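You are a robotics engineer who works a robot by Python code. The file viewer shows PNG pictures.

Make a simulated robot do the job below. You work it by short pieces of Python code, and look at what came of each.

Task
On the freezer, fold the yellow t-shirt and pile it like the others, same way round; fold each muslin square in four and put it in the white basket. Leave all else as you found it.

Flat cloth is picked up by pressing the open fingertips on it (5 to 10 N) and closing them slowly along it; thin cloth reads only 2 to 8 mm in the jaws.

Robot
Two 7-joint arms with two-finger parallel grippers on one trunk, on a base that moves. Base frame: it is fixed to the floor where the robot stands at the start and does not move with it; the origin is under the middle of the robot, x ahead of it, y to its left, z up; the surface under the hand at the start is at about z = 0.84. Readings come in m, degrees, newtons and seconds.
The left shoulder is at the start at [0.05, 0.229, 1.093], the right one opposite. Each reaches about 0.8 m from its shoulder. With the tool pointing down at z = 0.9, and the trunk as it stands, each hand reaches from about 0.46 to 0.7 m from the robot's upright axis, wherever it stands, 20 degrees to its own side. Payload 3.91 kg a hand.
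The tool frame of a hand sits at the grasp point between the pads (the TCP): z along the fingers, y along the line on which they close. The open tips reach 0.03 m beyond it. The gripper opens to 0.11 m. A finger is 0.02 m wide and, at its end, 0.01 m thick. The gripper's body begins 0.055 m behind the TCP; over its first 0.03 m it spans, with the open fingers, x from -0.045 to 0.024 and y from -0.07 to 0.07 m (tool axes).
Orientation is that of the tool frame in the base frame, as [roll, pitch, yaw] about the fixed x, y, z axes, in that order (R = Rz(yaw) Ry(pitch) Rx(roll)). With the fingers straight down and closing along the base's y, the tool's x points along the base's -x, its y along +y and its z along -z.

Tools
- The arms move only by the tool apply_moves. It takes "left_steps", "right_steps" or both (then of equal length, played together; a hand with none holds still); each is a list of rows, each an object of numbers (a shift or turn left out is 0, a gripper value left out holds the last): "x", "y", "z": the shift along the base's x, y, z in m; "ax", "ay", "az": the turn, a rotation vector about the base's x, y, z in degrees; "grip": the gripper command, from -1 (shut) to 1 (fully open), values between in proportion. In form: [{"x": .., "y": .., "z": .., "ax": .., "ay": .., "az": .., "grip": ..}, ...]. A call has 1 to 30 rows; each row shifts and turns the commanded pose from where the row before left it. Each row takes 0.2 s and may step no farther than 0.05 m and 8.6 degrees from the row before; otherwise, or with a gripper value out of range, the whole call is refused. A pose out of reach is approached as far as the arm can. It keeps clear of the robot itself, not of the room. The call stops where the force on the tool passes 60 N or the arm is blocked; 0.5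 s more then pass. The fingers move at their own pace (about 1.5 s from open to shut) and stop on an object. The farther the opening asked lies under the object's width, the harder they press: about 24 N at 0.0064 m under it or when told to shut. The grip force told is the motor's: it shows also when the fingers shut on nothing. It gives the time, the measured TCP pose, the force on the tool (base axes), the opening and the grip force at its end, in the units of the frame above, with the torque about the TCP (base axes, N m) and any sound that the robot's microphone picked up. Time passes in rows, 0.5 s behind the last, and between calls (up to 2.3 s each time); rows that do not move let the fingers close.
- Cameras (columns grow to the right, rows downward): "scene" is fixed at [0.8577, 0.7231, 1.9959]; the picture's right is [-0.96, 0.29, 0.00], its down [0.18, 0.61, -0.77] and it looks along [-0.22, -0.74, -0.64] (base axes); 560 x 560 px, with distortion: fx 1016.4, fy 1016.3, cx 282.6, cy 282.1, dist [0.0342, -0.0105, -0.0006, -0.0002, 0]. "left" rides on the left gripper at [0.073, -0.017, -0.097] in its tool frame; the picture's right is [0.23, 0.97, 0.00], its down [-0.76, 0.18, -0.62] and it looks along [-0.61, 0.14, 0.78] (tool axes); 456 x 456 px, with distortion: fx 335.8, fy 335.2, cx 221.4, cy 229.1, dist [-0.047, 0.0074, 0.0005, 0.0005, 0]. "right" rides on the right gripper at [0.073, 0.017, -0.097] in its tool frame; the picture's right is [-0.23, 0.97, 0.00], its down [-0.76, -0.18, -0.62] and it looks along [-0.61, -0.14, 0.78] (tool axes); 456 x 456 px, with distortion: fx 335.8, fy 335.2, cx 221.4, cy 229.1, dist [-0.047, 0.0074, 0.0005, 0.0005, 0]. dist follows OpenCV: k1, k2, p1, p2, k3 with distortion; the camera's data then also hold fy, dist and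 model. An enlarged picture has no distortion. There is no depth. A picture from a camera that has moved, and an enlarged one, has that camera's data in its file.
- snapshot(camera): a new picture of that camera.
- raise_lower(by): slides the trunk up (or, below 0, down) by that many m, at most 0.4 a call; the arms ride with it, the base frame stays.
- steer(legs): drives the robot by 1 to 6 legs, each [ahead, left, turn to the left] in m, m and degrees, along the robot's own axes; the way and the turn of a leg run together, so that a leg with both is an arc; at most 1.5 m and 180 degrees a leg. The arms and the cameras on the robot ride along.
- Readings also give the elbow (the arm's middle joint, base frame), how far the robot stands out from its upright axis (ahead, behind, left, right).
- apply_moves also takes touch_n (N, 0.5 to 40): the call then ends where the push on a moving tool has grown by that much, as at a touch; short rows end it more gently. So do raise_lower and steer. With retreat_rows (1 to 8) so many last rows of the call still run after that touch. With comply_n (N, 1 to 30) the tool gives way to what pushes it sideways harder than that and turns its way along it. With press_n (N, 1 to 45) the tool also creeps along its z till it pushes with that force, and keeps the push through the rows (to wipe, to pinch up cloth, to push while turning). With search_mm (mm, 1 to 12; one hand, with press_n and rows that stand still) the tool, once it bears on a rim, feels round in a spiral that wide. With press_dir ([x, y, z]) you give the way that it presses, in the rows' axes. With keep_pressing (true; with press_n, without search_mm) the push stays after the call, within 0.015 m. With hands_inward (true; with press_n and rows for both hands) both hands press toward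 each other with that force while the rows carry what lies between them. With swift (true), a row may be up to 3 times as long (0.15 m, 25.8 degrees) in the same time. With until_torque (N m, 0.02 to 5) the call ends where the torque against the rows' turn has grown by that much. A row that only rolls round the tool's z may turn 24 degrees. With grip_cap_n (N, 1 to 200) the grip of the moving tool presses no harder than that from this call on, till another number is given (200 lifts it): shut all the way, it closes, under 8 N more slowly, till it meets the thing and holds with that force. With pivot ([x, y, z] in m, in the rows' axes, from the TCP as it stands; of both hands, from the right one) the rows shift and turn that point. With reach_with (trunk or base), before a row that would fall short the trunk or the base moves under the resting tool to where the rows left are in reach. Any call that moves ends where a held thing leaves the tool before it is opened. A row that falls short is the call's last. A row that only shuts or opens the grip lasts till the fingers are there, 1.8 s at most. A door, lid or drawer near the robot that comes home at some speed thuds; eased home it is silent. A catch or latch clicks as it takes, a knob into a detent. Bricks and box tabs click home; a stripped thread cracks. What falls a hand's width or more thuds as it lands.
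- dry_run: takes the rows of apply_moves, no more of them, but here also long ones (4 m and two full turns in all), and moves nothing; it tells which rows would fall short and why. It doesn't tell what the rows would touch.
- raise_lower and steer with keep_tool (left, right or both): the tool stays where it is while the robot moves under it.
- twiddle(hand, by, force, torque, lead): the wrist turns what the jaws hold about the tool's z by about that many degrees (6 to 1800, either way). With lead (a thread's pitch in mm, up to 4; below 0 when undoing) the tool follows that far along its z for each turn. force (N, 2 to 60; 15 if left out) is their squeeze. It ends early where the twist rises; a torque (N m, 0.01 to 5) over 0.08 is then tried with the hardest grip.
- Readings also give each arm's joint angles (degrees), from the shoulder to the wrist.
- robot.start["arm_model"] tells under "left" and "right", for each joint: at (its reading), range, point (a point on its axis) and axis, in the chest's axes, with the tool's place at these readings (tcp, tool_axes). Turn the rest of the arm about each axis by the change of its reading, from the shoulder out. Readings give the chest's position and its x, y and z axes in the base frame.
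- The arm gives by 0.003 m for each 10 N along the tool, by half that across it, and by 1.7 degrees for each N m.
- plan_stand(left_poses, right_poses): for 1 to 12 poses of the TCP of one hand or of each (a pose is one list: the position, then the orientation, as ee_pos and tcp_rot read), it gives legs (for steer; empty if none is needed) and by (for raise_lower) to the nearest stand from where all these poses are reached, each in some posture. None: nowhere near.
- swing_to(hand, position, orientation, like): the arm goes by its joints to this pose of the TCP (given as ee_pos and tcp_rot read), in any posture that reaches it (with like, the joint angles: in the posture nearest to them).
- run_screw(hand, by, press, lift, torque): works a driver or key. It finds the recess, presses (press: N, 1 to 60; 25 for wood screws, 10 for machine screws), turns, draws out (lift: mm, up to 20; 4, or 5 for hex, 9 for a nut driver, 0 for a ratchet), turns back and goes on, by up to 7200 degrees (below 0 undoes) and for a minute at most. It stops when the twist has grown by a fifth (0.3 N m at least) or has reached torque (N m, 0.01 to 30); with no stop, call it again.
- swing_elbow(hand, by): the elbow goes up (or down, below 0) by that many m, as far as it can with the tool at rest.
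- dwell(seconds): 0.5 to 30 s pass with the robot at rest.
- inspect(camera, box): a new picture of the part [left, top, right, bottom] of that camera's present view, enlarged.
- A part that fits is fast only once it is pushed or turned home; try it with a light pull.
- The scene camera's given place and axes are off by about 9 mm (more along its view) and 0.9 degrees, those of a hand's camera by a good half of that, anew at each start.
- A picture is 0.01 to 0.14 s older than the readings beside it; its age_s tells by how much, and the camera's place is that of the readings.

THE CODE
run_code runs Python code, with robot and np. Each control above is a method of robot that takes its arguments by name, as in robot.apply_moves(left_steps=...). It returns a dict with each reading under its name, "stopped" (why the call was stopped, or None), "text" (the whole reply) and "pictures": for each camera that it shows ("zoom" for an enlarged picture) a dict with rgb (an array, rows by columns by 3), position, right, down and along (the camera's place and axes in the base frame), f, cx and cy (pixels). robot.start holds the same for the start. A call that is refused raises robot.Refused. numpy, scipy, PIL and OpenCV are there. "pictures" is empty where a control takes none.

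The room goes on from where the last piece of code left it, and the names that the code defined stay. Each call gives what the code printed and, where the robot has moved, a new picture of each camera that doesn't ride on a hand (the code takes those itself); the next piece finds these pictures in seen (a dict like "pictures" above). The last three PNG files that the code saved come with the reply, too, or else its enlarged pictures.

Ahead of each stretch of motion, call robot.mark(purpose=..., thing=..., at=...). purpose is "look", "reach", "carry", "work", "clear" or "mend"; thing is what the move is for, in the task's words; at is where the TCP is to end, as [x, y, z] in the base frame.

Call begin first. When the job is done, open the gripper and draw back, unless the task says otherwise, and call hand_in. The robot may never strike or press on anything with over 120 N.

Request:
begin()

```text
The code runs in /workdir/runs/start0.
t: 0.0
left_ee_pos: [0.4113, -0.0532, 1.0407]
left_tcp_rot: [-179.9, -0.1, 179.7]
left_wrist_force: [0.0, 0.0, 0.0]
left_moment: [0.0, 0.0, 0.0]
left_gripper_width: 0.11
left_gripper_force: 0.1
left_joint angles: [116.6, 5.0, -97.0, 84.3, -63.0, 88.5, -102.9]
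left_elbow: [0.3289, 0.236, 1.23]
right_ee_pos: [0.2997, -0.3763, 1.0322]
right_tcp_rot: [179.8, 0.2, -179.6]
right_wrist_force: [0.0, 0.0, 0.0]
right_moment: [0.0, 0.0, 0.0]
right_gripper_width: 0.11
right_gripper_force: 0.0
right_joint angles: [164.0, 88.1, -137.2, 125.0, -72.3, 110.3, -141.2]
right_elbow: [0.0711, -0.5379, 1.1109]
trunk travel left (down, up): [-0.313, 0.19]
robot x, y, heading: [-0.0012, -0.0008, -0.0]
stands out: [0.46, 0.3, 0.3, 0.6]
chest position: [-0.0001, -0.0001, 1.0928]
chest axes: [[1.0, 0.0, 0.0], [0.0, 1.0, 0.0], [0.0, 0.0, 1.0]]
at 0 s; pictures: scene
```

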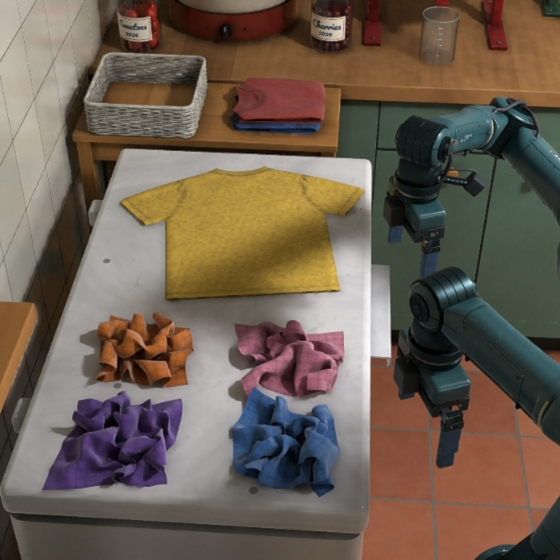

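```python
import json
print(robot.start.keys())
print({k:v for k,v in robot.start.items() if k not in ('pictures','text')})
print([m for m in dir(robot) if not m.startswith('_')])
for k,v in robot.start['pictures'].items():
    print(k,{a:(b if a!='rgb' else b.shape) for a,b in v.items()})
r=robot.inspect(camera='scene',box=[70,30,350,170])
print(r['text'])
z=r['pictures']
for k,v in z.items():
    print(k,{a:(b if a!='rgb' else b.shape) for a,b in v.items()})
r=robot.inspect(camera='scene',box=[100,130,390,330])
r=robot.inspect(camera='scene',box=[20,280,380,540])
```

```text
dict_keys(['stopped', 'text', 't', 'left_ee_pos', 'left_tcp_rot', 'left_wrist_force', 'left_moment', 'left_gripper_width', 'left_gripper_force', 'left_joint angles', 'left_elbow', 'right_ee_pos', 'right_tcp_rot', 'right_wrist_force', 'right_moment', 'right_gripper_width', 'right_gripper_force', 'right_joint angles', 'right_elbow', 'trunk travel left (down, up)', 'robot x, y, heading', 'stands out', 'chest position', 'chest axes', 'pictures', 'arm_model'])
{'stopped': None, 't': 0.0, 'left_ee_pos': [0.4113, -0.0532, 1.0407], 'left_tcp_rot': [-179.9, -0.1, 179.7], 'left_wrist_force': [0.0, 0.0, 0.0], 'left_moment': [0.0, 0.0, 0.0], 'left_gripper_width': 0.11, 'left_gripper_force': 0.1, 'left_joint angles': [116.6, 5.0, -97.0, 84.3, -63.0, 88.5, -102.9], 'left_elbow': [0.3289, 0.236, 1.23], 'right_ee_pos': [0.2997, -0.3763, 1.0322], 'right_tcp_rot': [179.8, 0.2, -179.6], 'right_wrist_force': [0.0, 0.0, 0.0], 'right_moment': [0.0, 0.0, 0.0], 'right_gripper_width': 0.11, 'right_gripper_force': 0.0, 'right_joint angles': [164.0, 88.1, -137.2, 125.0, -72.3, 110.3, -141.2], 'right_elbow': [0.0711, -0.5379, 1.1109], 'trunk travel left (down, up)': [-0.313, 0.19], 'robot x, y, heading': [-0.0012, -0.0008, -0.0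], 'stands out': [0.46, 0.3, 0.3, 0.6], 'chest position': [-0.0001, -0.0001, 1.0928], 'chest axes': [[1.0, 0.0, 0.0], [0.0, 1.0, 0.0], [0.0, 0.0, 1.0]], 'arm_model': {'left': {'at': [116.62, 4.96, -97.02, 84.31, -63.01, 88.45, -102.93], 'range': [[-66.0, 170.0], [-23.0, 147.0], [-147.0, 147.0], [2.0, 144.0], [-164.0, 164.0], [-115.0, 115.0], [-172.0, 172.0]], 'point': [[0.05, 0.1646, 0.0], [0.05, 0.229, 0.0], [0.1328, 0.237, 0.0415], [0.3287, 0.236, 0.137], [0.3672, 0.146, 0.1435], [0.4119, -0.0529, 0.1381], [0.4118, -0.053, 0.0831]], 'axis': [[0.0, -1.0, 0.0], [-0.4481, 0.0, 0.894], [-0.8906, -0.0864, -0.4465], [0.4353, 0.1218, -0.892], [-0.219, 0.9754, 0.0263], [0.9757, 0.2192, -0.0027], [0.0024, 0.0013, 1.0]], 'slides': [False, False, False, False, False, False, False], 'tcp': [0.4114, -0.0532, -0.0519], 'tool_axes': [[-1.0, 0.0046, 0.0024], [0.0046, 1.0, -0.0013], [-0.0024, -0.0013, -1.0]]}, 'right': {'at': [163.97, 88.12, -137.2, 124.97, -72.33, 110.26, -141.21], 'range': [[-66.0, 170.0], [-23.0, 147.0], [-147.0, 147.0], [2.0, 144.0], [-164.0, 164.0], [-115.0, 115.0], [-172.0, 172.0]], 'point': [[0.05, -0.1646, 0.0], [0.05, -0.229, 0.0], [0.0508, -0.3219, 0.0029], [0.0707, -0.5384, 0.0188], [0.1508, -0.4978, 0.0581], [0.299, -0.3772, 0.1297], [0.2992, -0.377, 0.0747]], 'axis': [[0.0, -1.0, 0.0], [0.9611, 0.0, -0.2762], [0.0091, -0.9995, 0.0316], [-0.4504, 0.0241, 0.8925], [0.7264, 0.5911, 0.3506], [-0.6313, 0.7755, 0.0005], [0.0034, 0.0033, -1.0]], 'slides': [False, False, False, False, False, False, False], 'tcp': [0.2996, -0.3765, -0.0603], 'tool_axes': [[-1.0, -0.0062, -0.0034], [-0.0062, 1.0, 0.0033], [0.0034, 0.0033, -1.0]]}}}
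['Refused', 'start']
scene {'position': array([0.8577, 0.7231, 1.9959]), 'right': array([-0.9578,  0.2873,  0.    ]), 'down': array([ 0.1835,  0.6118, -0.7694]), 'along': array([-0.2211, -0.737 , -0.6388]), 'f': 1016.4, 'cx': 282.6, 'cy': 282.1, 'fy': 1016.3, 'dist': array([ 0.0342, -0.0105, -0.0006, -0.0002,  0.    ]), 'model': 'radial', 'age_s': 0.069, 'rgb': (560, 560, 3)}
right {'position': array([ 0.2268, -0.3601,  1.1294]), 'right': array([0.2207, 0.9753, 0.0032]), 'down': array([ 0.7616, -0.1744,  0.6242]), 'along': array([ 0.6093, -0.1353, -0.7813]), 'f': 335.8, 'cx': 221.4, 'cy': 229.1, 'fy': 335.2, 'dist': array([-0.047 ,  0.0074,  0.0005,  0.0005,  0.    ]), 'model': 'radial', 'age_s': 0.031, 'rgb': (456, 456, 3)}
left {'position': array([ 0.3383, -0.0696,  1.1381]), 'right': array([-0.2232,  0.9748, -0.001 ]), 'down': array([0.7648, 0.1757, 0.6198]), 'along': array([ 0.6043,  0.1376, -0.7848]), 'f': 335.8, 'cx': 221.4, 'cy': 229.1, 'fy': 335.2, 'dist': array([-0.047 ,  0.0074,  0.0005,  0.0005,  0.    ]), 'model': 'radial', 'age_s': 0.032, 'rgb': (456, 456, 3)}
2.00 times; it has an f, cx and cy of its own
zoom {'position': array([0.8577, 0.7231, 1.9959]), 'right': array([-0.9578,  0.2873,  0.    ]), 'down': array([ 0.1835,  0.6118, -0.7694]), 'along': array([-0.2211, -0.737 , -0.6388]), 'f': 2036.2, 'cx': 425.0, 'cy': 567.3, 'age_s': 0.069, 'rgb': (560, 560, 3)}
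at 0 s; pictures: 002_zoom.png, 003_zoom.png, 004_zoom.png
```

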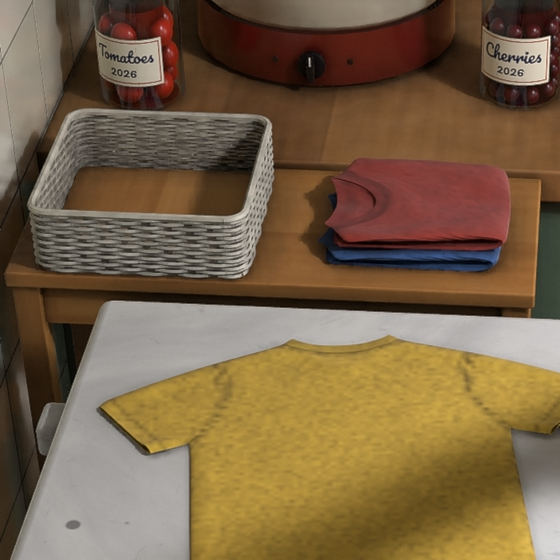

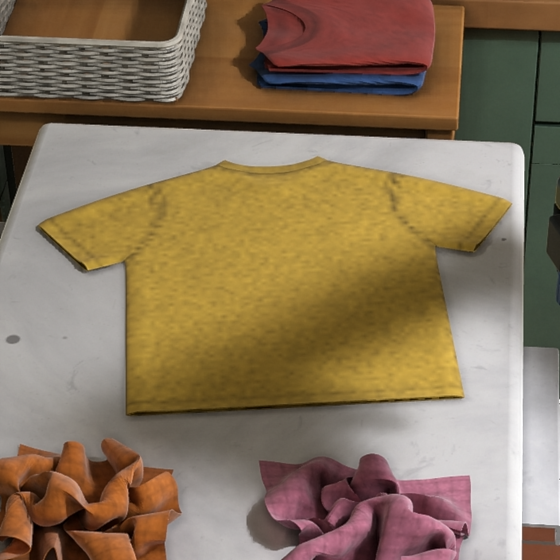

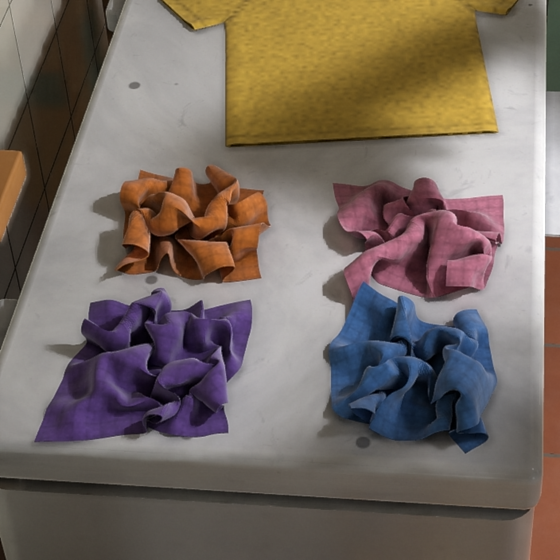

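```python
from PIL import Image
import cv2
def save(p,name,scale=1):
    im=Image.fromarray(p['rgb'])
    if scale!=1: im=im.resize((int(im.width*scale),int(im.height*scale)),Image.LANCZOS)
    im.save(name)
S0=robot.start['pictures']
save(S0['left'],'l0.png',2);save(S0['right'],'r0.png',2)
zp=robot.inspect(camera='scene',box=[225,55,335,155])['pictures']['zoom']
save(zp,'pile.png',1.5)
```

```text
at 0 s; pictures: l0.png, r0.png, pile.png
```

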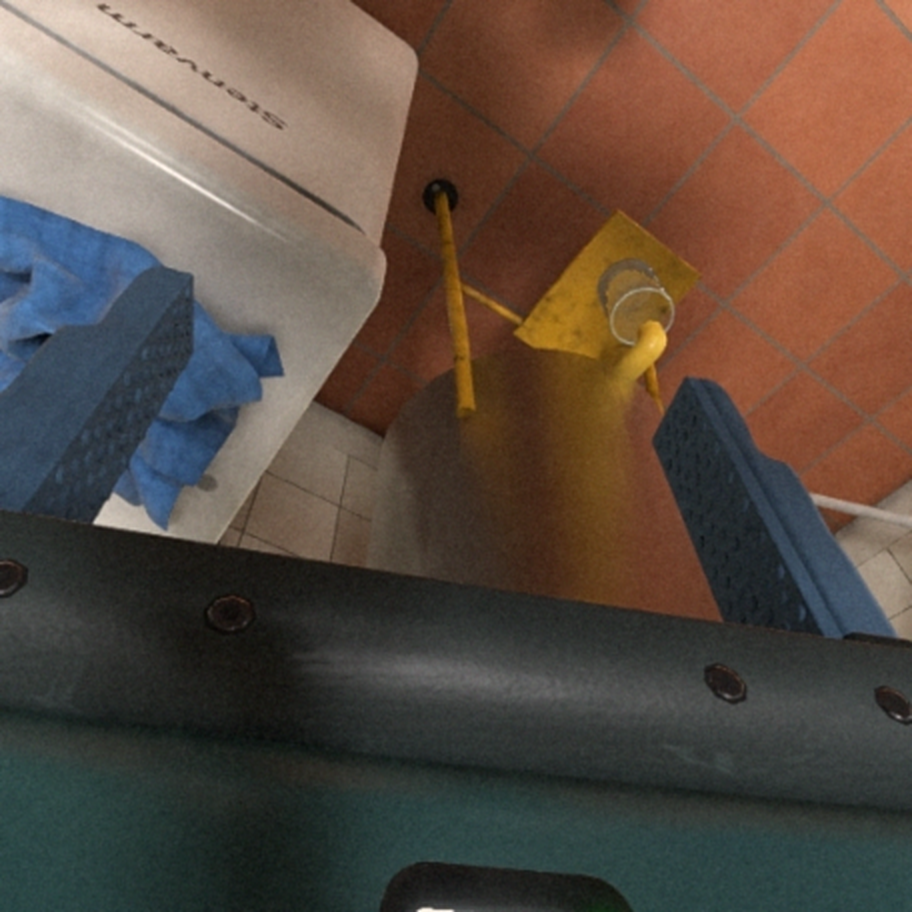

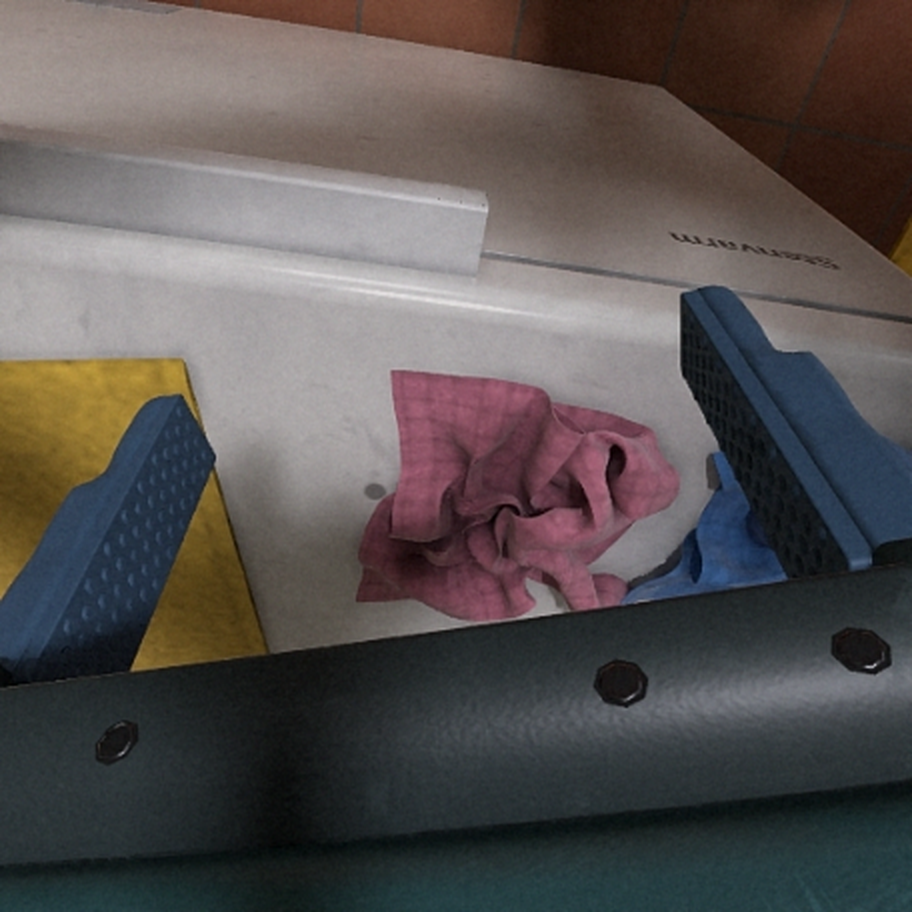

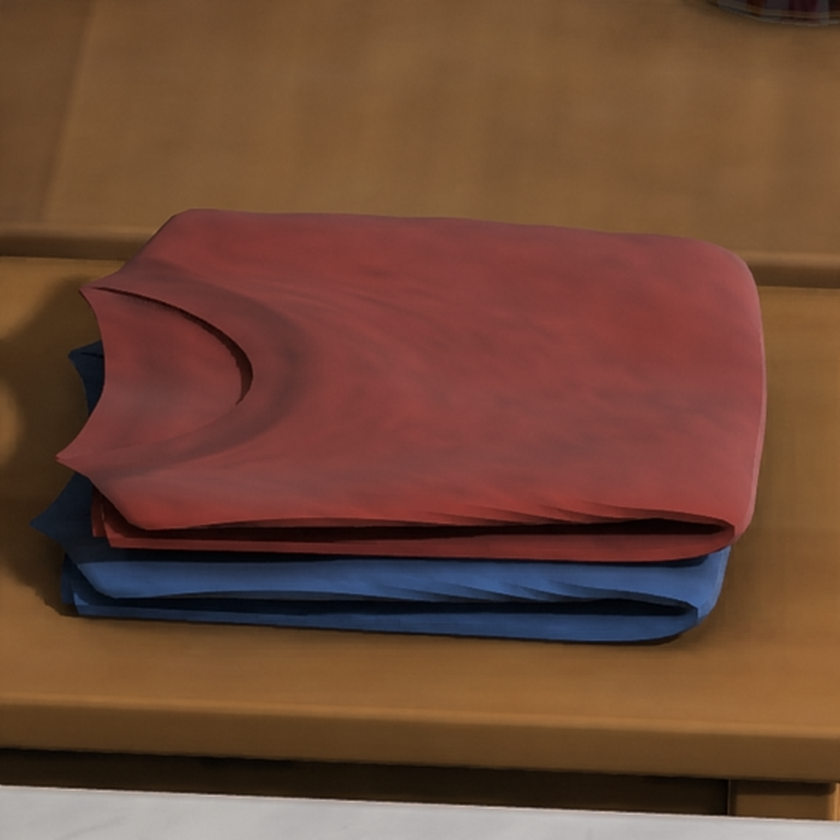

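```python
def K_of(p):
    K=np.array([[p['f'],0,p['cx']],[0,p.get('fy',p['f']),p['cy']],[0,0,1.]])
    d=np.array(p['dist'],float) if 'dist' in p and p['dist'] is not None else np.zeros(5)
    return K,d
def Rc(p):
    R=np.array([p['right'],p['down'],p['along']],float)
    U,_,Vt=np.linalg.svd(R); return U@Vt
def ray(p,u,v):
    K,d=K_of(p)
    n=cv2.undistortPoints(np.array([[[u,v]]],float),K,d)[0,0]
    w=Rc(p).T@np.array([n[0],n[1],1.]); return w/np.linalg.norm(w)
def bp(p,u,v,z):
    w=ray(p,u,v); o=np.array(p['position']); return o+w*(z-o[2])/w[2]
def proj(p,P):
    K,d=K_of(p); P=np.asarray(P,float).reshape(-1,3)
    C=(P-np.array(p['position']))@Rc(p).T
    x=C[:,0]/C[:,2];y=C[:,1]/C[:,2];r2=x*x+y*y
    k=1+d[0]*r2+d[1]*r2*r2+d[4]*r2**3
    xd=x*k+2*d[2]*x*y+d[3]*(r2+2*x*x); yd=y*k+d[2]*(r2+2*y*y)+2*d[3]*x*y
    uv=np.stack([K[0,0]*xd+K[0,2],K[1,1]*yd+K[1,2]],1)
    uv[(C[:,2]<=0.01)|(r2>2.5)]=-1e4
    return uv
def tri(obs):
    A=np.zeros((3,3));b=np.zeros(3)
    for p,u,v in obs:
        w=ray(p,u,v);M=np.eye(3)-np.outer(w,w);A+=M;b+=M@np.array(p['position'])
    X=np.linalg.solve(A,b)
    return X,[float(np.linalg.norm(np.cross(X-np.array(p['position']),ray(p,u,v)))) for p,u,v in obs]
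def ortho(p,xr,yr,z,res=0.001,name=None,grid=0.05):
    # up = +x, left = +y
    xs=np.arange(xr[1],xr[0],-res); ys=np.arange(yr[1],yr[0],-res)
    X,Y=np.meshgrid(xs,ys,indexing='ij')
    uv=proj(p,np.stack([X.ravel(),Y.ravel(),np.full(X.size,z)],1)).astype(np.float32)
    im=cv2.remap(p['rgb'],uv[:,0].reshape(X.shape),uv[:,1].reshape(X.shape),cv2.INTER_CUBIC)
    im=np.ascontiguousarray(im)
    if grid:
        ov=im.copy()
        for x in np.arange(np.ceil(xr[0]/grid)*grid,xr[1],grid):
            r=int(round((xr[1]-x)/res)); cv2.line(ov,(0,r),(im.shape[1],r),(255,255,255),1)
        for y in np.arange(np.ceil(yr[0]/grid)*grid,yr[1],grid):
            c=int(round((yr[1]-y)/res)); cv2.line(ov,(c,0),(c,im.shape[0]),(255,255,255),1)
        im=cv2.addWeighted(im,0.75,ov,0.25,0)
        for x in np.arange(np.ceil(xr[0]/grid)*grid,xr[1],grid):
            r=int(round((xr[1]-x)/res)); cv2.putText(im,'%.2f'%x,(2,r+4),cv2.FONT_HERSHEY_SIMPLEX,0.4,(0,255,0),1)
        for y in np.arange(np.ceil(yr[0]/grid)*grid,yr[1],grid):
            c=int(round((yr[1]-y)/res)); cv2.putText(im,'%.2f'%y,(c-16,12),cv2.FONT_HERSHEY_SIMPLEX,0.4,(0,255,0),1)
    if name: Image.fromarray(im).save(name)
    return im
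sc=S0['scene']
ortho(sc,(0.0,1.1),(-1.4,0.1),0.84,0.00125,'o.png',0.1)
for n,(u,v) in dict(fl=(121,149),fr=(371,160),nr=(369,518),nl=(2,492)).items(): print(n,bp(sc,u,v,0.84).round(3))
```

```text
fl [ 0.658 -1.13   0.84 ]
fr [ 0.167 -0.938  0.84 ]
nr [ 0.49  -0.084  0.84 ]
nl [ 0.974 -0.278  0.84 ]
at 0 s; pictures: o.png
```

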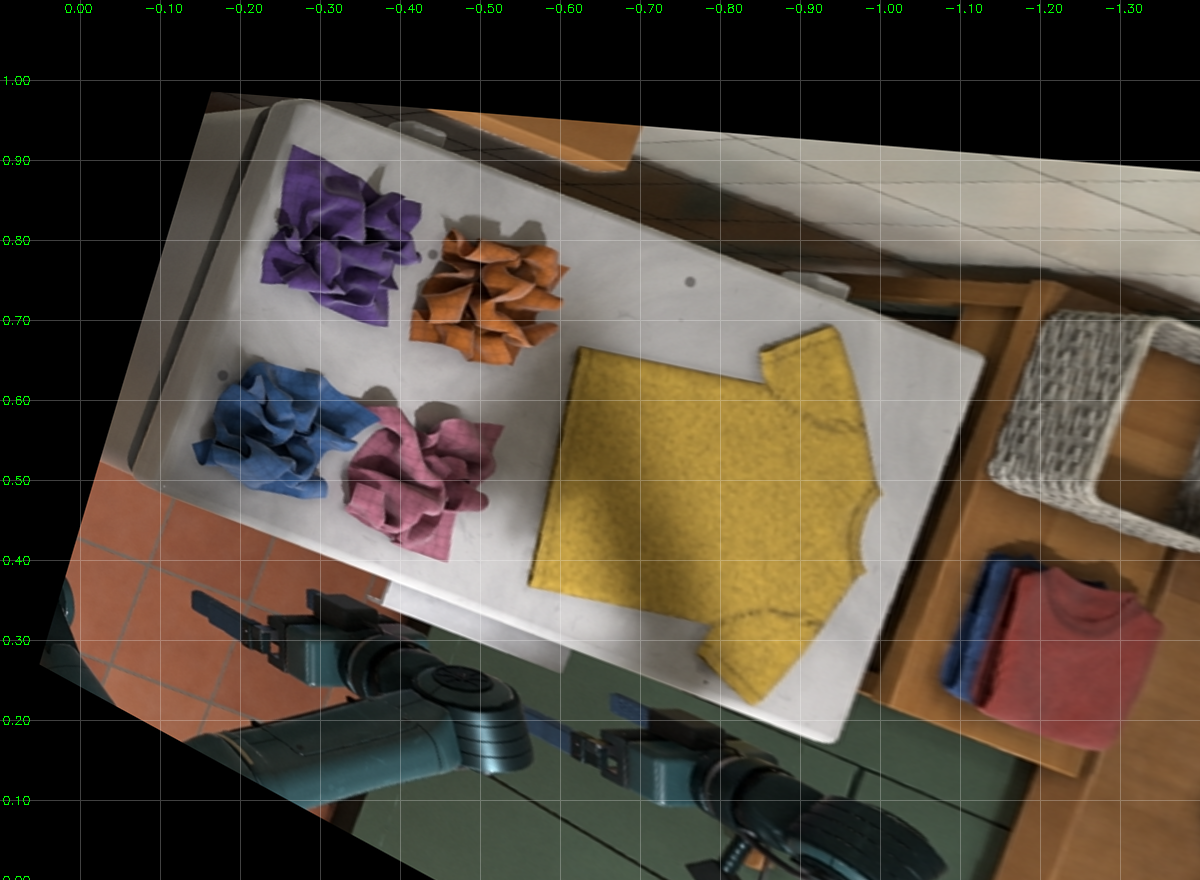

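```python
def zoom(box,name=None,scale=1,cam='scene'):
    z=robot.inspect(camera=cam,box=[int(b) for b in box])['pictures']['zoom']
    if name: save(z,name,scale)
    return z
zc=zoom([195,140,295,240],'a.png',1.5)
zb=zoom([65,30,225,190],'b.png',1.5)
zf=zoom([330,60,560,420],'c.png',1.5)
print(tri([(S0['right'],196,185.5),(sc,343.5,331.5)]))
print(tri([(S0['right'],92,179.5),(sc,340,290)]))
print(tri([(S0['left'],138.5,167.5),(sc,333,487)]))
```

```text
(array([ 0.39655009, -0.43023723,  0.8511933 ]), [0.012812211944526603, 0.012812211944526527])
(array([ 0.36816052, -0.53118789,  0.84898761]), [0.014470501387598334, 0.01447050138759827])
(array([ 0.51685801, -0.12633095,  0.84918422]), [0.015770748682255906, 0.015770748682256034])
at 0 s; pictures: a.png, b.png, c.png
```

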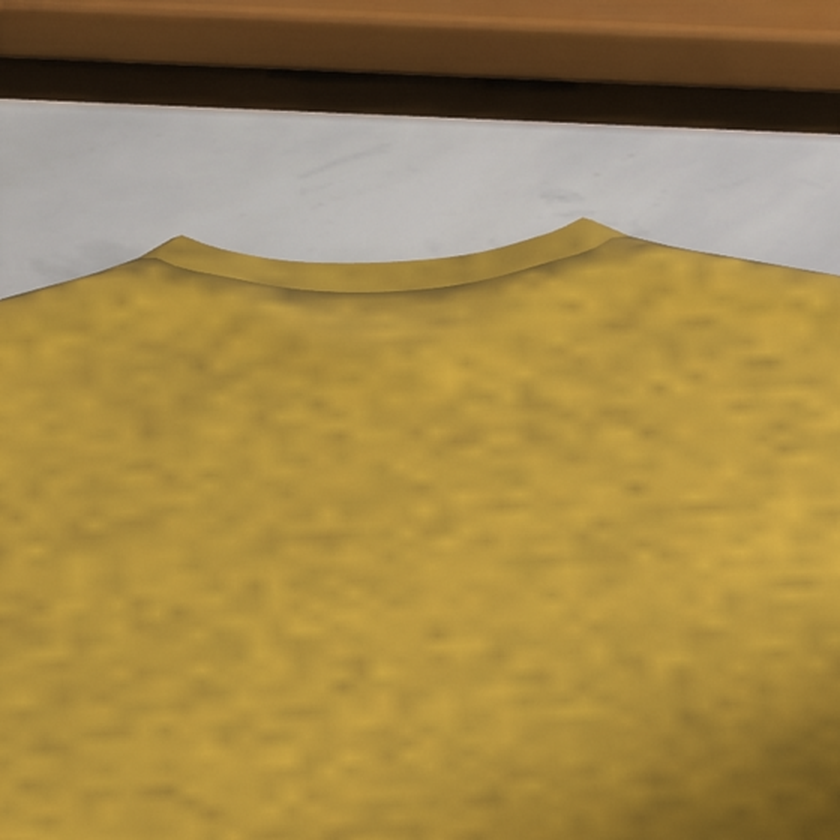

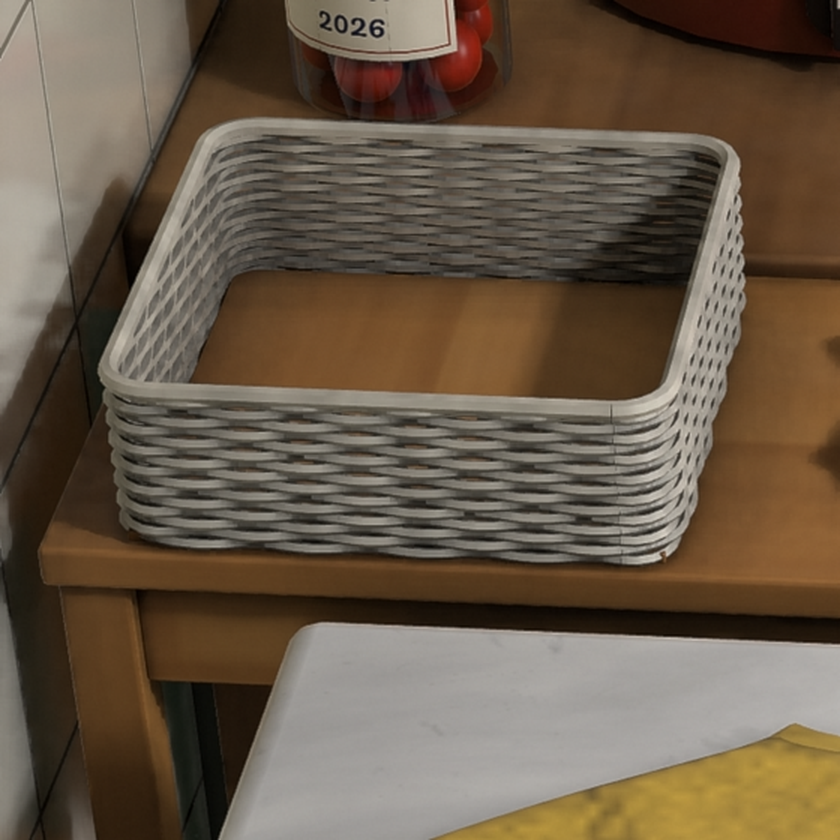

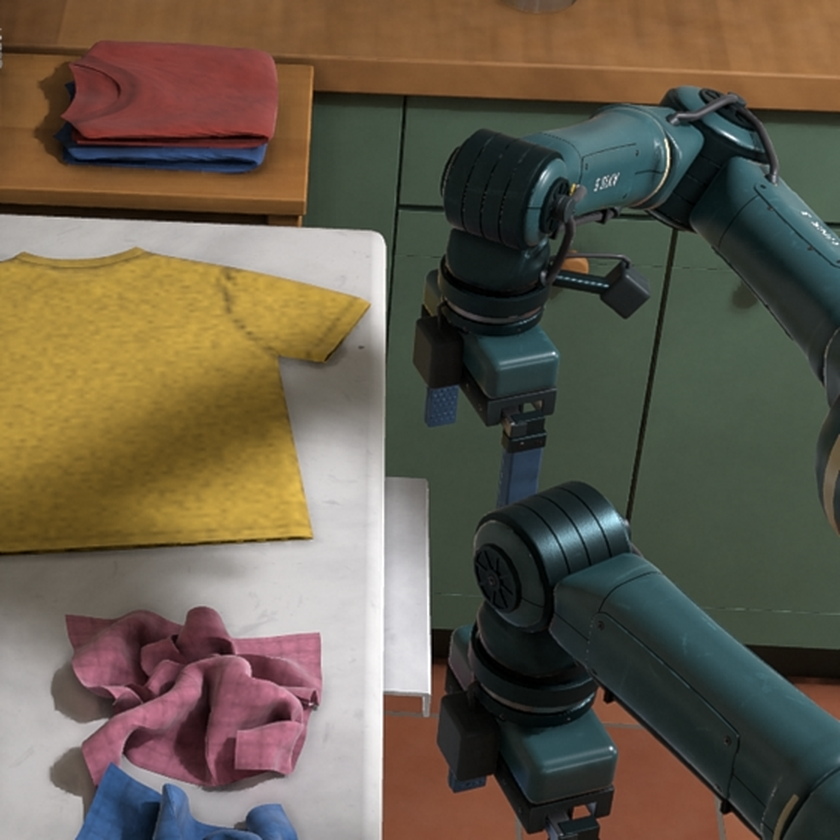

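```python
from scipy.spatial.transform import Rotation as Rot
def Rof(rpy): return Rot.from_euler('xyz',rpy,degrees=True).as_matrix()
def toolpts(st,h):
    p=np.array(st[h+'_ee_pos']);R=Rof(st[h+'_tcp_rot']);w=st[h+'_gripper_width']
    return [p+R@np.array([x,s*(w/2+y),0.03]) for s in (1,-1) for x in (-0.01,0.01) for y in (0,0.01)]
def overlay(z,pts,name,scale=1.5,col=(255,0,0),labels=None):
    im=np.ascontiguousarray(cv2.resize(z['rgb'],None,fx=scale,fy=scale,interpolation=cv2.INTER_CUBIC))
    for i,(u,v) in enumerate(proj(z,pts)):
        c=(int(round((u+.5)*scale-.5)),int(round((v+.5)*scale-.5)))
        cv2.circle(im,c,3,col,-1)
        if labels: cv2.putText(im,str(labels[i]),(c[0]+4,c[1]-4),cv2.FONT_HERSHEY_SIMPLEX,0.5,col,1)
    Image.fromarray(im).save(name)
z1=zoom([390,380,490,480]); overlay(z1,toolpts(robot.start,'left'),'a.png',labels=range(8))
z2=zoom([370,190,470,290]); overlay(z2,toolpts(robot.start,'right'),'b.png',labels=range(8))
overlay(S0['right'],toolpts(robot.start,'right'),'c.png',2,labels=range(8))
print(z1['f'],z1['cx'],z1['cy'],z2['f'],z2['cx'],z2['cy'])
```

```text
5695.4 -600.9 -547.9 5695.4 -489.5 515.8
at 0 s; pictures: a.png, b.png, c.png
```

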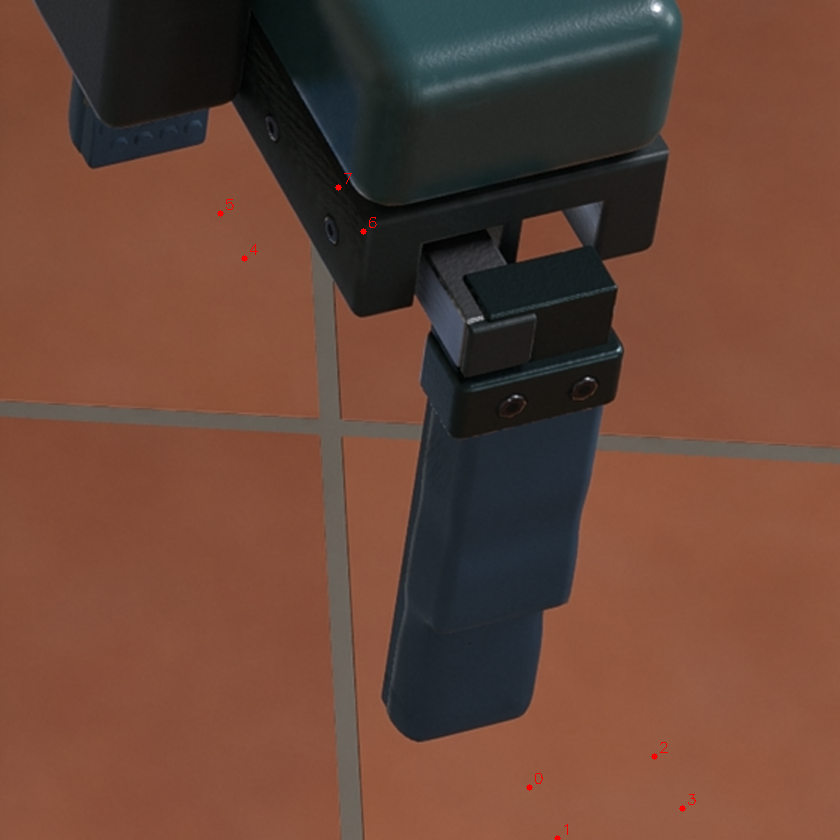

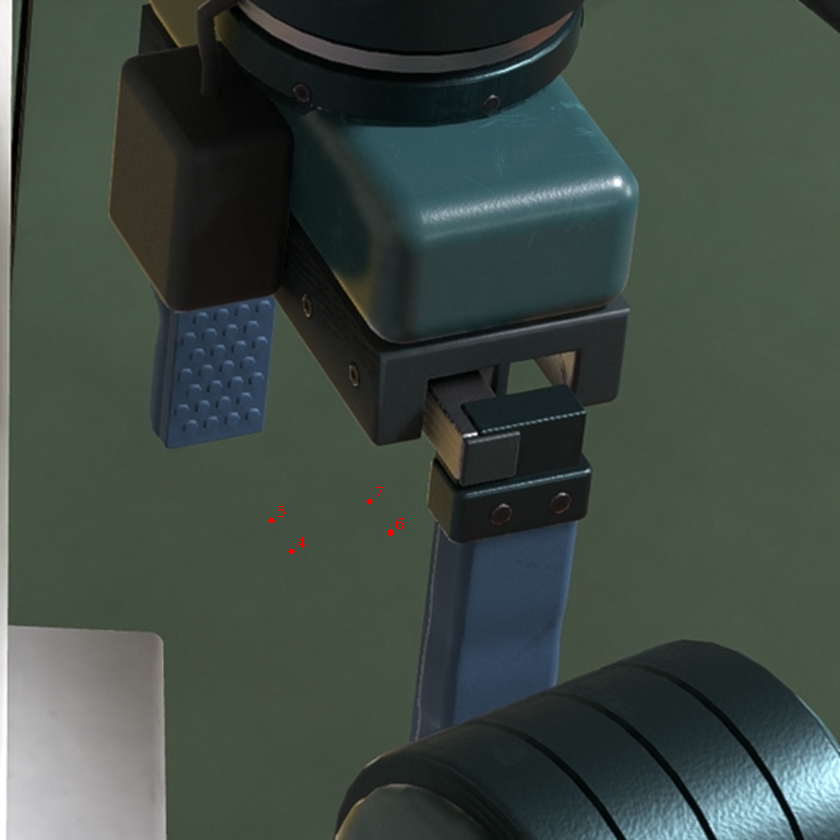

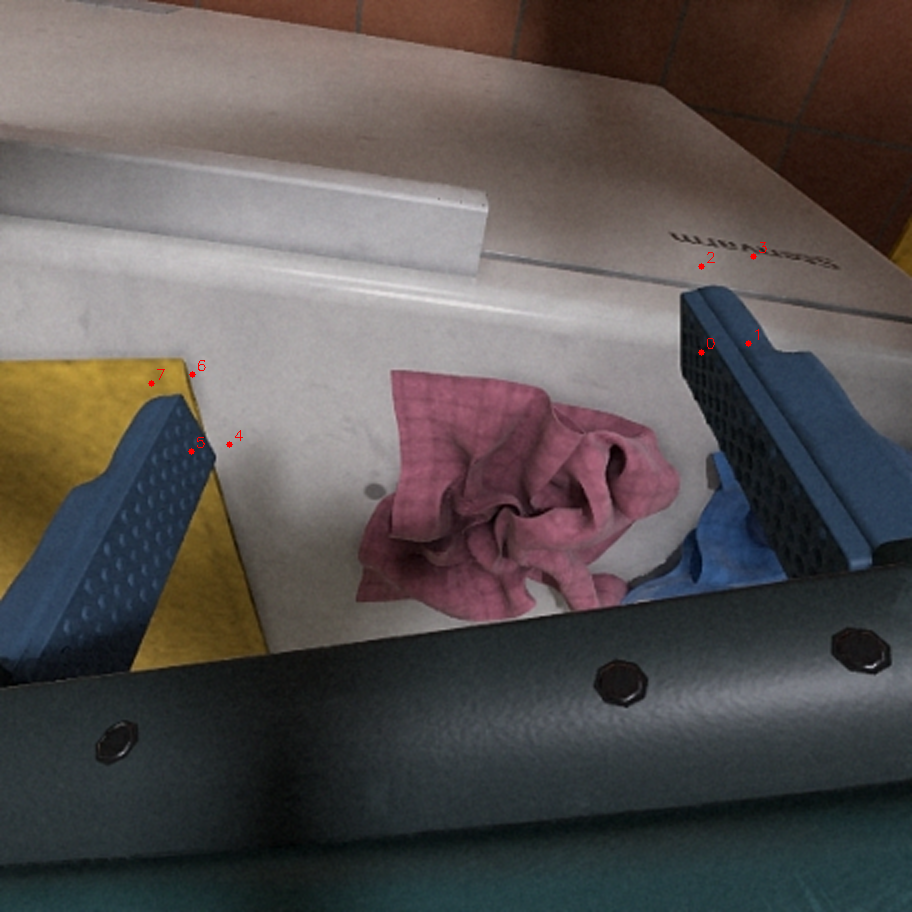

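```python
def tile(zs,name,cols=2,size=500,gridpx=None):
    ims=[]
    for z in zs:
        im=z['rgb'] if isinstance(z,dict) else z
        ims.append(cv2.resize(im,(size,size),interpolation=cv2.INTER_CUBIC))
    while len(ims)%cols: ims.append(np.zeros_like(ims[0]))
    Image.fromarray(np.vstack([np.hstack(ims[i:i+cols]) for i in range(0,len(ims),cols)])).save(name)
r1=zoom([60,150,220,310],cam='right'); r2=zoom([220,60,380,220],cam='right')
l1=zoom([50,100,210,260],cam='left'); l2=zoom([280,130,400,250],cam='left')
s1=zoom([300,270,400,370]); s2=zoom([240,430,340,530])
tile([r1,r2,l1,l2],'a.png',size=456); tile([s1,s2],'b.png',size=560)
print(r1['rgb'].shape)
```

```text
(456, 456, 3)
at 0 s; pictures: a.png, b.png
```

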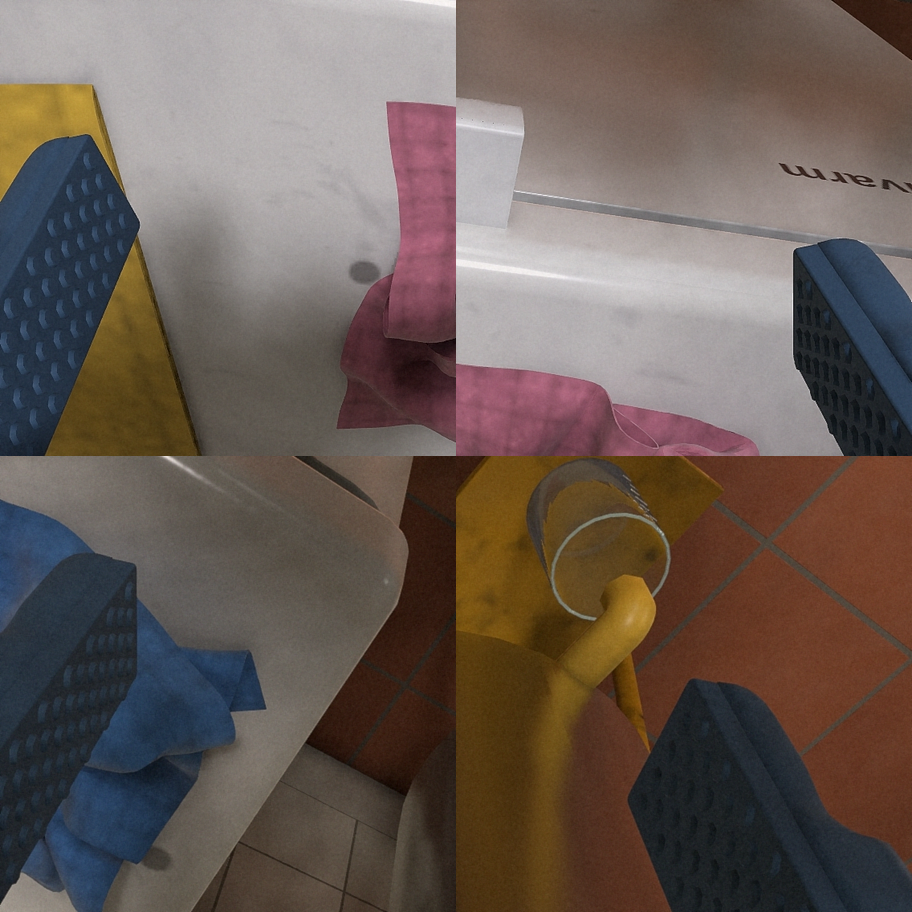

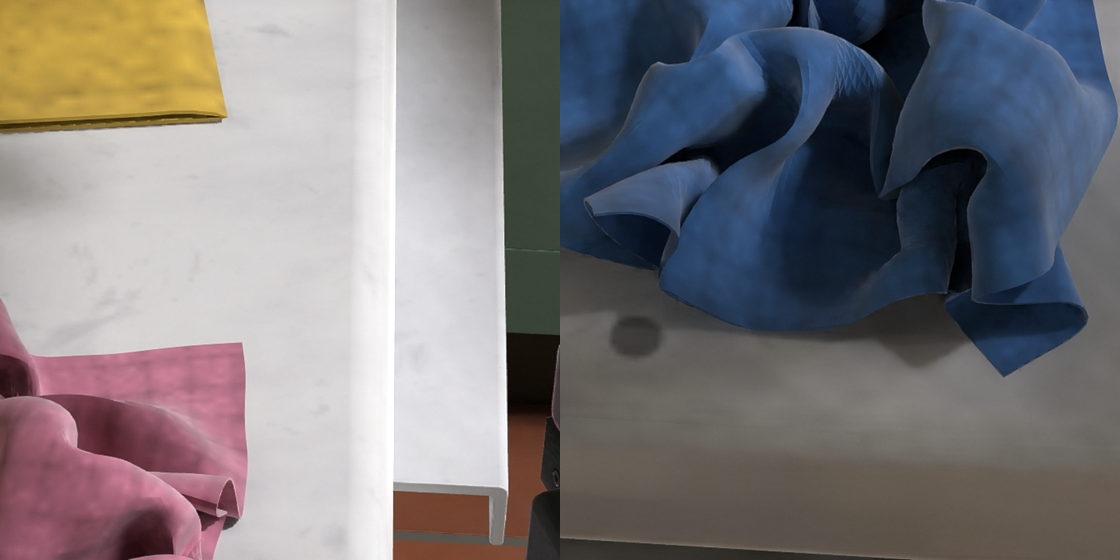

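```python
from scipy.optimize import least_squares
CAL={'scene':np.zeros(6),'left':np.zeros(6),'right':np.zeros(6)}
def corr(p,cam,c=None):
    c=CAL[cam] if c is None else c
    R=Rc(p); q=dict(p)
    q['position']=np.array(p['position'])+R.T@c[:3]
    R2=Rot.from_rotvec(c[3:]).as_matrix()@R
    q['right'],q['down'],q['along']=R2
    return q
st0=robot.start
TL=toolpts(st0,'left');TR=toolpts(st0,'right')
f15=lambda u,v:((u+.5)/1.5-.5,(v+.5)/1.5-.5)
# known-point observations: (cam,pic,uv,X,sigma_m)
KN=[('scene',z1,f15(93,168),TL[4],.003),('scene',z1,f15(207,145),TL[6],.003),('scene',z1,f15(383,703),TL[0],.003),
    ('scene',z2,f15(168,449),TR[4],.003),('scene',z2,f15(264,431),TR[6],.003),
    ('right',r1,(89,135.5),TR[6],.0005),('right',r1,(140,225),TR[4],.0005),('right',r2,(337.5,249),TR[2],.0005),('right',r2,(338,359),TR[0],.0005),
    ('left',l1,(136,108),TL[6],.0005),('left',l1,(136,219),TL[4],.0005),('left',l2,(238,223),TL[2],.0005),('left',l2,(172,344),TL[0],.0005)]
# tracks: list of dict(obs=[(cam,pic,uv)], dz=None or height over the top)
TRK={'ycorner':dict(obs=[('right',r1,(92,85.5)),('scene',s1,(227,117))],dz=.004),
     'pink1':dict(obs=[('right',r1,(387,101.5)),('scene',s1,(242,343))],dz=.002),
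     'pink2':dict(obs=[('right',r1,(337,428.5)),('scene',sc,(234,324))],dz=.002),
     'handle':dict(obs=[('right',r2,(64,107)),('scene',s1,(503,545))],dz=None),
     'blue':dict(obs=[('left',l1,(265.5,253)),('scene',s2,(444,376.5))],dz=.002),
     'spot1':dict(obs=[('left',l1,(156,403)),('scene',s2,(76,336))],dz=0.)}
ZTOUCH=[0.84,0.01]
def BA():
    cams=['scene','left','right']; names=list(TRK)
    X0=[tri([(corr(p,c),*uv) for c,p,uv in TRK[n]['obs']])[0] for n in names]
    x0=np.concatenate([CAL[c] for c in cams]+[[0.84]]+X0)
    def perp(q,uv,X):
        w=ray(q,*uv); d=X-q['position']; e=d-w*(w@d); return Rc(q)@e
    def res(x):
        C={c:x[6*i:6*i+6] for i,c in enumerate(cams)}; zt=x[18]; r=[]
        for c in cams:
            k=1 if c=='scene' else .55
            r+=list(C[c][:3]/(k*np.array([.006,.006,.010])))+list(C[c][3:]/np.radians(.7*k))
        r.append((zt-ZTOUCH[0])/ZTOUCH[1])
        for c,p,uv,X,s in KN: r+=list(perp(corr(p,c,C[c]),uv,X)/s)
        for i,n in enumerate(names):
            X=x[19+3*i:22+3*i]
            for c,p,uv in TRK[n]['obs']: r+=list(perp(corr(p,c,C[c]),uv,X)/(.001 if c=='scene' else .0025))
            if TRK[n]['dz'] is not None: r.append((X[2]-zt-TRK[n]['dz'])/.0015)
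        return np.array(r)
    s=least_squares(res,x0,x_scale=0.01)
    for i,c in enumerate(cams): CAL[c]=s.x[6*i:6*i+6]; print(c,(CAL[c][:3]*1000).round(1),np.degrees(CAL[c][3:]).round(2))
    print('ztop',s.x[18],'cost',s.cost,'n',len(s.fun))
    for i,n in enumerate(names):
        X=s.x[19+3*i:22+3*i]; TRK[n]['X']=X
        print(n,X.round(4),[round(1000*np.linalg.norm(perp(corr(p,c),uv,X)),1) for c,p,uv in TRK[n]['obs']])
    print([round(1000*np.linalg.norm(perp(corr(p,c),uv,X)),1) for c,p,uv,X,_ in KN])
    return s
s=BA()
```

```text
scene [ 4.6 -0.7  5.3] [ 0.68 -0.72  0.21]
left [-0.4  0.8 -4.3] [ 0.03 -0.04 -0.11]
right [ 3.  -4.2 -2.6] [ 0.01 -0.17  0.13]
ztop 0.8434700788920292 cost 8.514991484038758 n 99
ycorner [ 0.3547 -0.5129  0.8476] [np.float64(0.3), np.float64(0.1)]
pink1 [ 0.3839 -0.4175  0.8458] [np.float64(0.8), np.float64(0.2)]
pink2 [ 0.5517 -0.4865  0.845 ] [np.float64(1.2), np.float64(0.1)]
handle [ 0.3223 -0.3561  0.8036] [np.float64(0.9), np.float64(0.1)]
blue [ 0.53   -0.109   0.8454] [np.float64(0.8), np.float64(0.1)]
spot1 [ 0.6142 -0.1485  0.8436] [np.float64(0.7), np.float64(0.1)]
[np.float64(1.8), np.float64(2.7), np.float64(1.2), np.float64(1.6), np.float64(1.3), np.float64(0.5), np.float64(0.6), np.float64(0.5), np.float64(0.4), np.float64(0.5), np.float64(0.5), np.float64(0.3), np.float64(0.5)]
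at 0 s; pictures: none, as the robot has not moved
```

```python
ZT=0.843
scc=corr(sc,'scene')
pA=bp(scc,371.5,165,ZT-.01);pB=bp(scc,370,510,ZT-.01)
d=pB-pA; print(np.degrees(np.arctan2(d[1],d[0]))-90)
pA=bp(scc,119,155,ZT-.01);pB=bp(scc,2,485,ZT-.01)
d=pB-pA; print(np.degrees(np.arctan2(d[1],d[0]))-90)
pA=bp(scc,125,149,ZT-.01);pB=bp(scc,365,159,ZT-.01)
d=pA-pB; print(np.degrees(np.arctan2(d[1],d[0])))
TH=-20.7
def setF():
    global RF
    RF=Rot.from_euler('z',TH,degrees=True).as_matrix()
setF()
F2W=lambda p: np.asarray(p,float)@RF.T
W2F=lambda p: np.asarray(p,float)@RF
def toF(p,cam):
    q=corr(p,cam)
    for k in ('position','right','down','along'): q[k]=W2F(q[k])
    return q
sF=toF(sc,'scene')
ortho(sF,(0.35,1.1),(-1.25,0.2),ZT,0.0012,'o.png',0.05)
for n,(u,v,z) in dict(kick1=(400,331,0),kick2=(560,345,0),counter1=(345,86,.9),counter2=(560,92,.9),cab=(380,103,.86)).items(): print(n,bp(sF,u,v,z).round(3))
print(sF['position'])
```

```text
-21.073166098445427
-21.261617313326354
-20.43247985259194
kick1 [ 0.318 -1.175  0.   ]
kick2 [-0.132 -1.151  0.   ]
counter1 [ 0.518 -0.967  0.9  ]
counter2 [ 0.061 -0.977  0.9  ]
cab [ 0.44  -0.971  0.86 ]
[0.54244781 0.97469624 1.99305497]
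at 0 s; pictures: o.png
```

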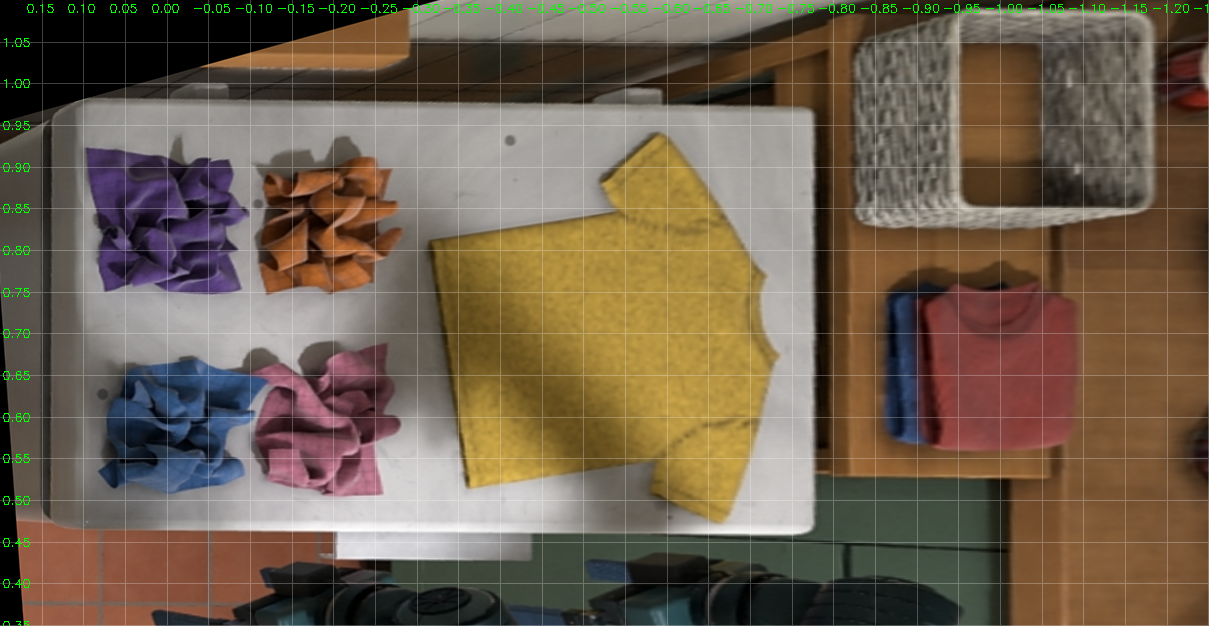

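```python
TH=-21.0; setF(); sF=toF(sc,'scene')
AM=robot.start['arm_model']
def rodr(a,t):
    K=np.array([[0,-a[2],a[1]],[a[2],0,-a[0]],[-a[1],a[0],0]]); return np.eye(3)+np.sin(t)*K+(1-np.cos(t))*K@K
MOD={}
for h in AM:
    m=AM[h]; ax=np.array(m['axis']); ax/=np.linalg.norm(ax,axis=1)[:,None]
    Rt=np.array(m['tool_axes']).T; U,_,Vt=np.linalg.svd(Rt)
    MOD[h]=dict(q0=np.radians(m['at']),lim=np.radians(m['range']),pt=np.array(m['point']),ax=ax,tcp=np.array(m['tcp']),R=U@Vt)
def fk(h,q):
    m=MOD[h];R=np.eye(3);t=np.zeros(3);P=[];A=[]
    for i in range(7):
        P.append(R@m['pt'][i]+t);A.append(R@m['ax'][i])
        Ri=rodr(m['ax'][i],q[i]-m['q0'][i]); t=t+R@(m['pt'][i]-Ri@m['pt'][i]); R=R@Ri
    return R@m['tcp']+t,R@m['R'],np.array(P),np.array(A)
def ik(h,p,Rg,q,it=60,margin=3):
    m=MOD[h];lo=m['lim'][:,0]+np.radians(margin);hi=m['lim'][:,1]-np.radians(margin);q=np.clip(q,lo,hi)
    for k in range(it):
        x,R,P,A=fk(h,q)
        e=np.r_[p-x,0.3*Rot.from_matrix(Rg@R.T).as_rotvec()]
        if np.linalg.norm(e)<5e-4: break
        J=np.vstack([np.cross(A,x-P).T,0.3*A.T])
        for _ in range(2):
            dq=J.T@np.linalg.solve(J@J.T+1e-3*np.eye(6),e)
            b=((q<=lo+1e-6)&(dq<0))|((q>=hi-1e-6)&(dq>0))
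            if not b.any(): break
            J[:,b]=0
        n=np.abs(dq).max()
        if n>0.3: dq*=0.3/n
        q=np.clip(q+dq,lo,hi)
    return q,np.linalg.norm(e)
def Rtool(yaw=0,tilt=0,side=0):
    # yaw 0: closing along B, camera toward the robot. tilt>0: fingers point ahead (+A). side>0: fingers point left (+B)
    return Rot.from_euler('x',side,degrees=True).as_matrix()@Rot.from_euler('y',-tilt,degrees=True).as_matrix()@Rot.from_euler('z',yaw,degrees=True).as_matrix()@np.diag([-1.,1,-1])
rng=np.random.default_rng(0)
for h in MOD:
    x,R,P,A=fk(h,MOD[h]['q0']); print(h,np.linalg.norm(P[3]-P[1]),np.linalg.norm(P[5]-P[3]),np.linalg.norm(x-P[5]))
def reach(h,p,R,n=4):
    best=(None,9)
    seeds=[np.radians([60,40,-60,70,-50,70,-60]),MOD[h]['q0']]+[rng.uniform(*MOD[h]['lim'].T) for _ in range(n)]
    for s in seeds:
        q,e=ik(h,p,R,s)
        if e<best[1]: best=(q,e)
        if e<1e-3: break
    return best
for chest in (1.093,1.19,1.28):
  for yaw in (0,-90,90):
    print('chest',chest,'yaw',yaw,' y:',end='')
    for y in (0.3,0.1,-0.1):
        ok=[x for x in np.arange(0.2,0.75,0.025) if reach('left',np.array([x,y,0.873-chest]),Rtool(yaw),2)[1]<1e-3]
        print(y,(round(min(ok),3),round(max(ok),3),len(ok)) if ok else None,end=' ')
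    print()
```

```text
left 0.31063111563396223 0.3006437426589817 0.1900008947347354
right 0.31066105323970045 0.3006744751388119 0.1900022368289384
chest 1.093 yaw 0  y:0.3 (np.float64(0.3), np.float64(0.65), 15) 0.1 (np.float64(0.275), np.float64(0.625), 15) -0.1 (np.float64(0.2), np.float64(0.55), 15) 
chest 1.093 yaw -90  y:0.3 (np.float64(0.3), np.float64(0.65), 15) 0.1 (np.float64(0.275), np.float64(0.625), 12) -0.1 (np.float64(0.2), np.float64(0.55), 14) 
chest 1.093 yaw 90  y:0.3 (np.float64(0.3), np.float64(0.65), 15) 0.1 (np.float64(0.275), np.float64(0.625), 15) -0.1 (np.float64(0.2), np.float64(0.55), 15) 
chest 1.19 yaw 0  y:0.3 (np.float64(0.25), np.float64(0.625), 16) 0.1 (np.float64(0.225), np.float64(0.625), 17) -0.1 (np.float64(0.2), np.float64(0.525), 14) 
chest 1.19 yaw -90  y:0.3 (np.float64(0.25), np.float64(0.625), 16) 0.1 (np.float64(0.225), np.float64(0.625), 17) -0.1 (np.float64(0.2), np.float64(0.525), 14) 
chest 1.19 yaw 90  y:0.3 (np.float64(0.25), np.float64(0.625), 16) 0.1 (np.float64(0.225), np.float64(0.625), 17) -0.1 (np.float64(0.2), np.float64(0.525), 14) 
chest 1.28 yaw 0  y:0.3 (np.float64(0.2), np.float64(0.6), 17) 0.1 (np.float64(0.2), np.float64(0.6), 17) -0.1 (np.float64(0.2), np.float64(0.5), 13) 
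chest 1.28 yaw -90  y:0.3 (np.float64(0.2), np.float64(0.6), 17) 0.1 (np.float64(0.2), np.float64(0.6), 17) -0.1 (np.float64(0.2), np.float64(0.5), 13) 
chest 1.28 yaw 90  y:0.3 (np.float64(0.2), np.float64(0.6), 17) 0.1 (np.float64(0.2), np.float64(0.6), 17) -0.1 (np.float64(0.2), np.float64(0.5), 13)
at 0 s; pictures: none, as the robot has not moved
```

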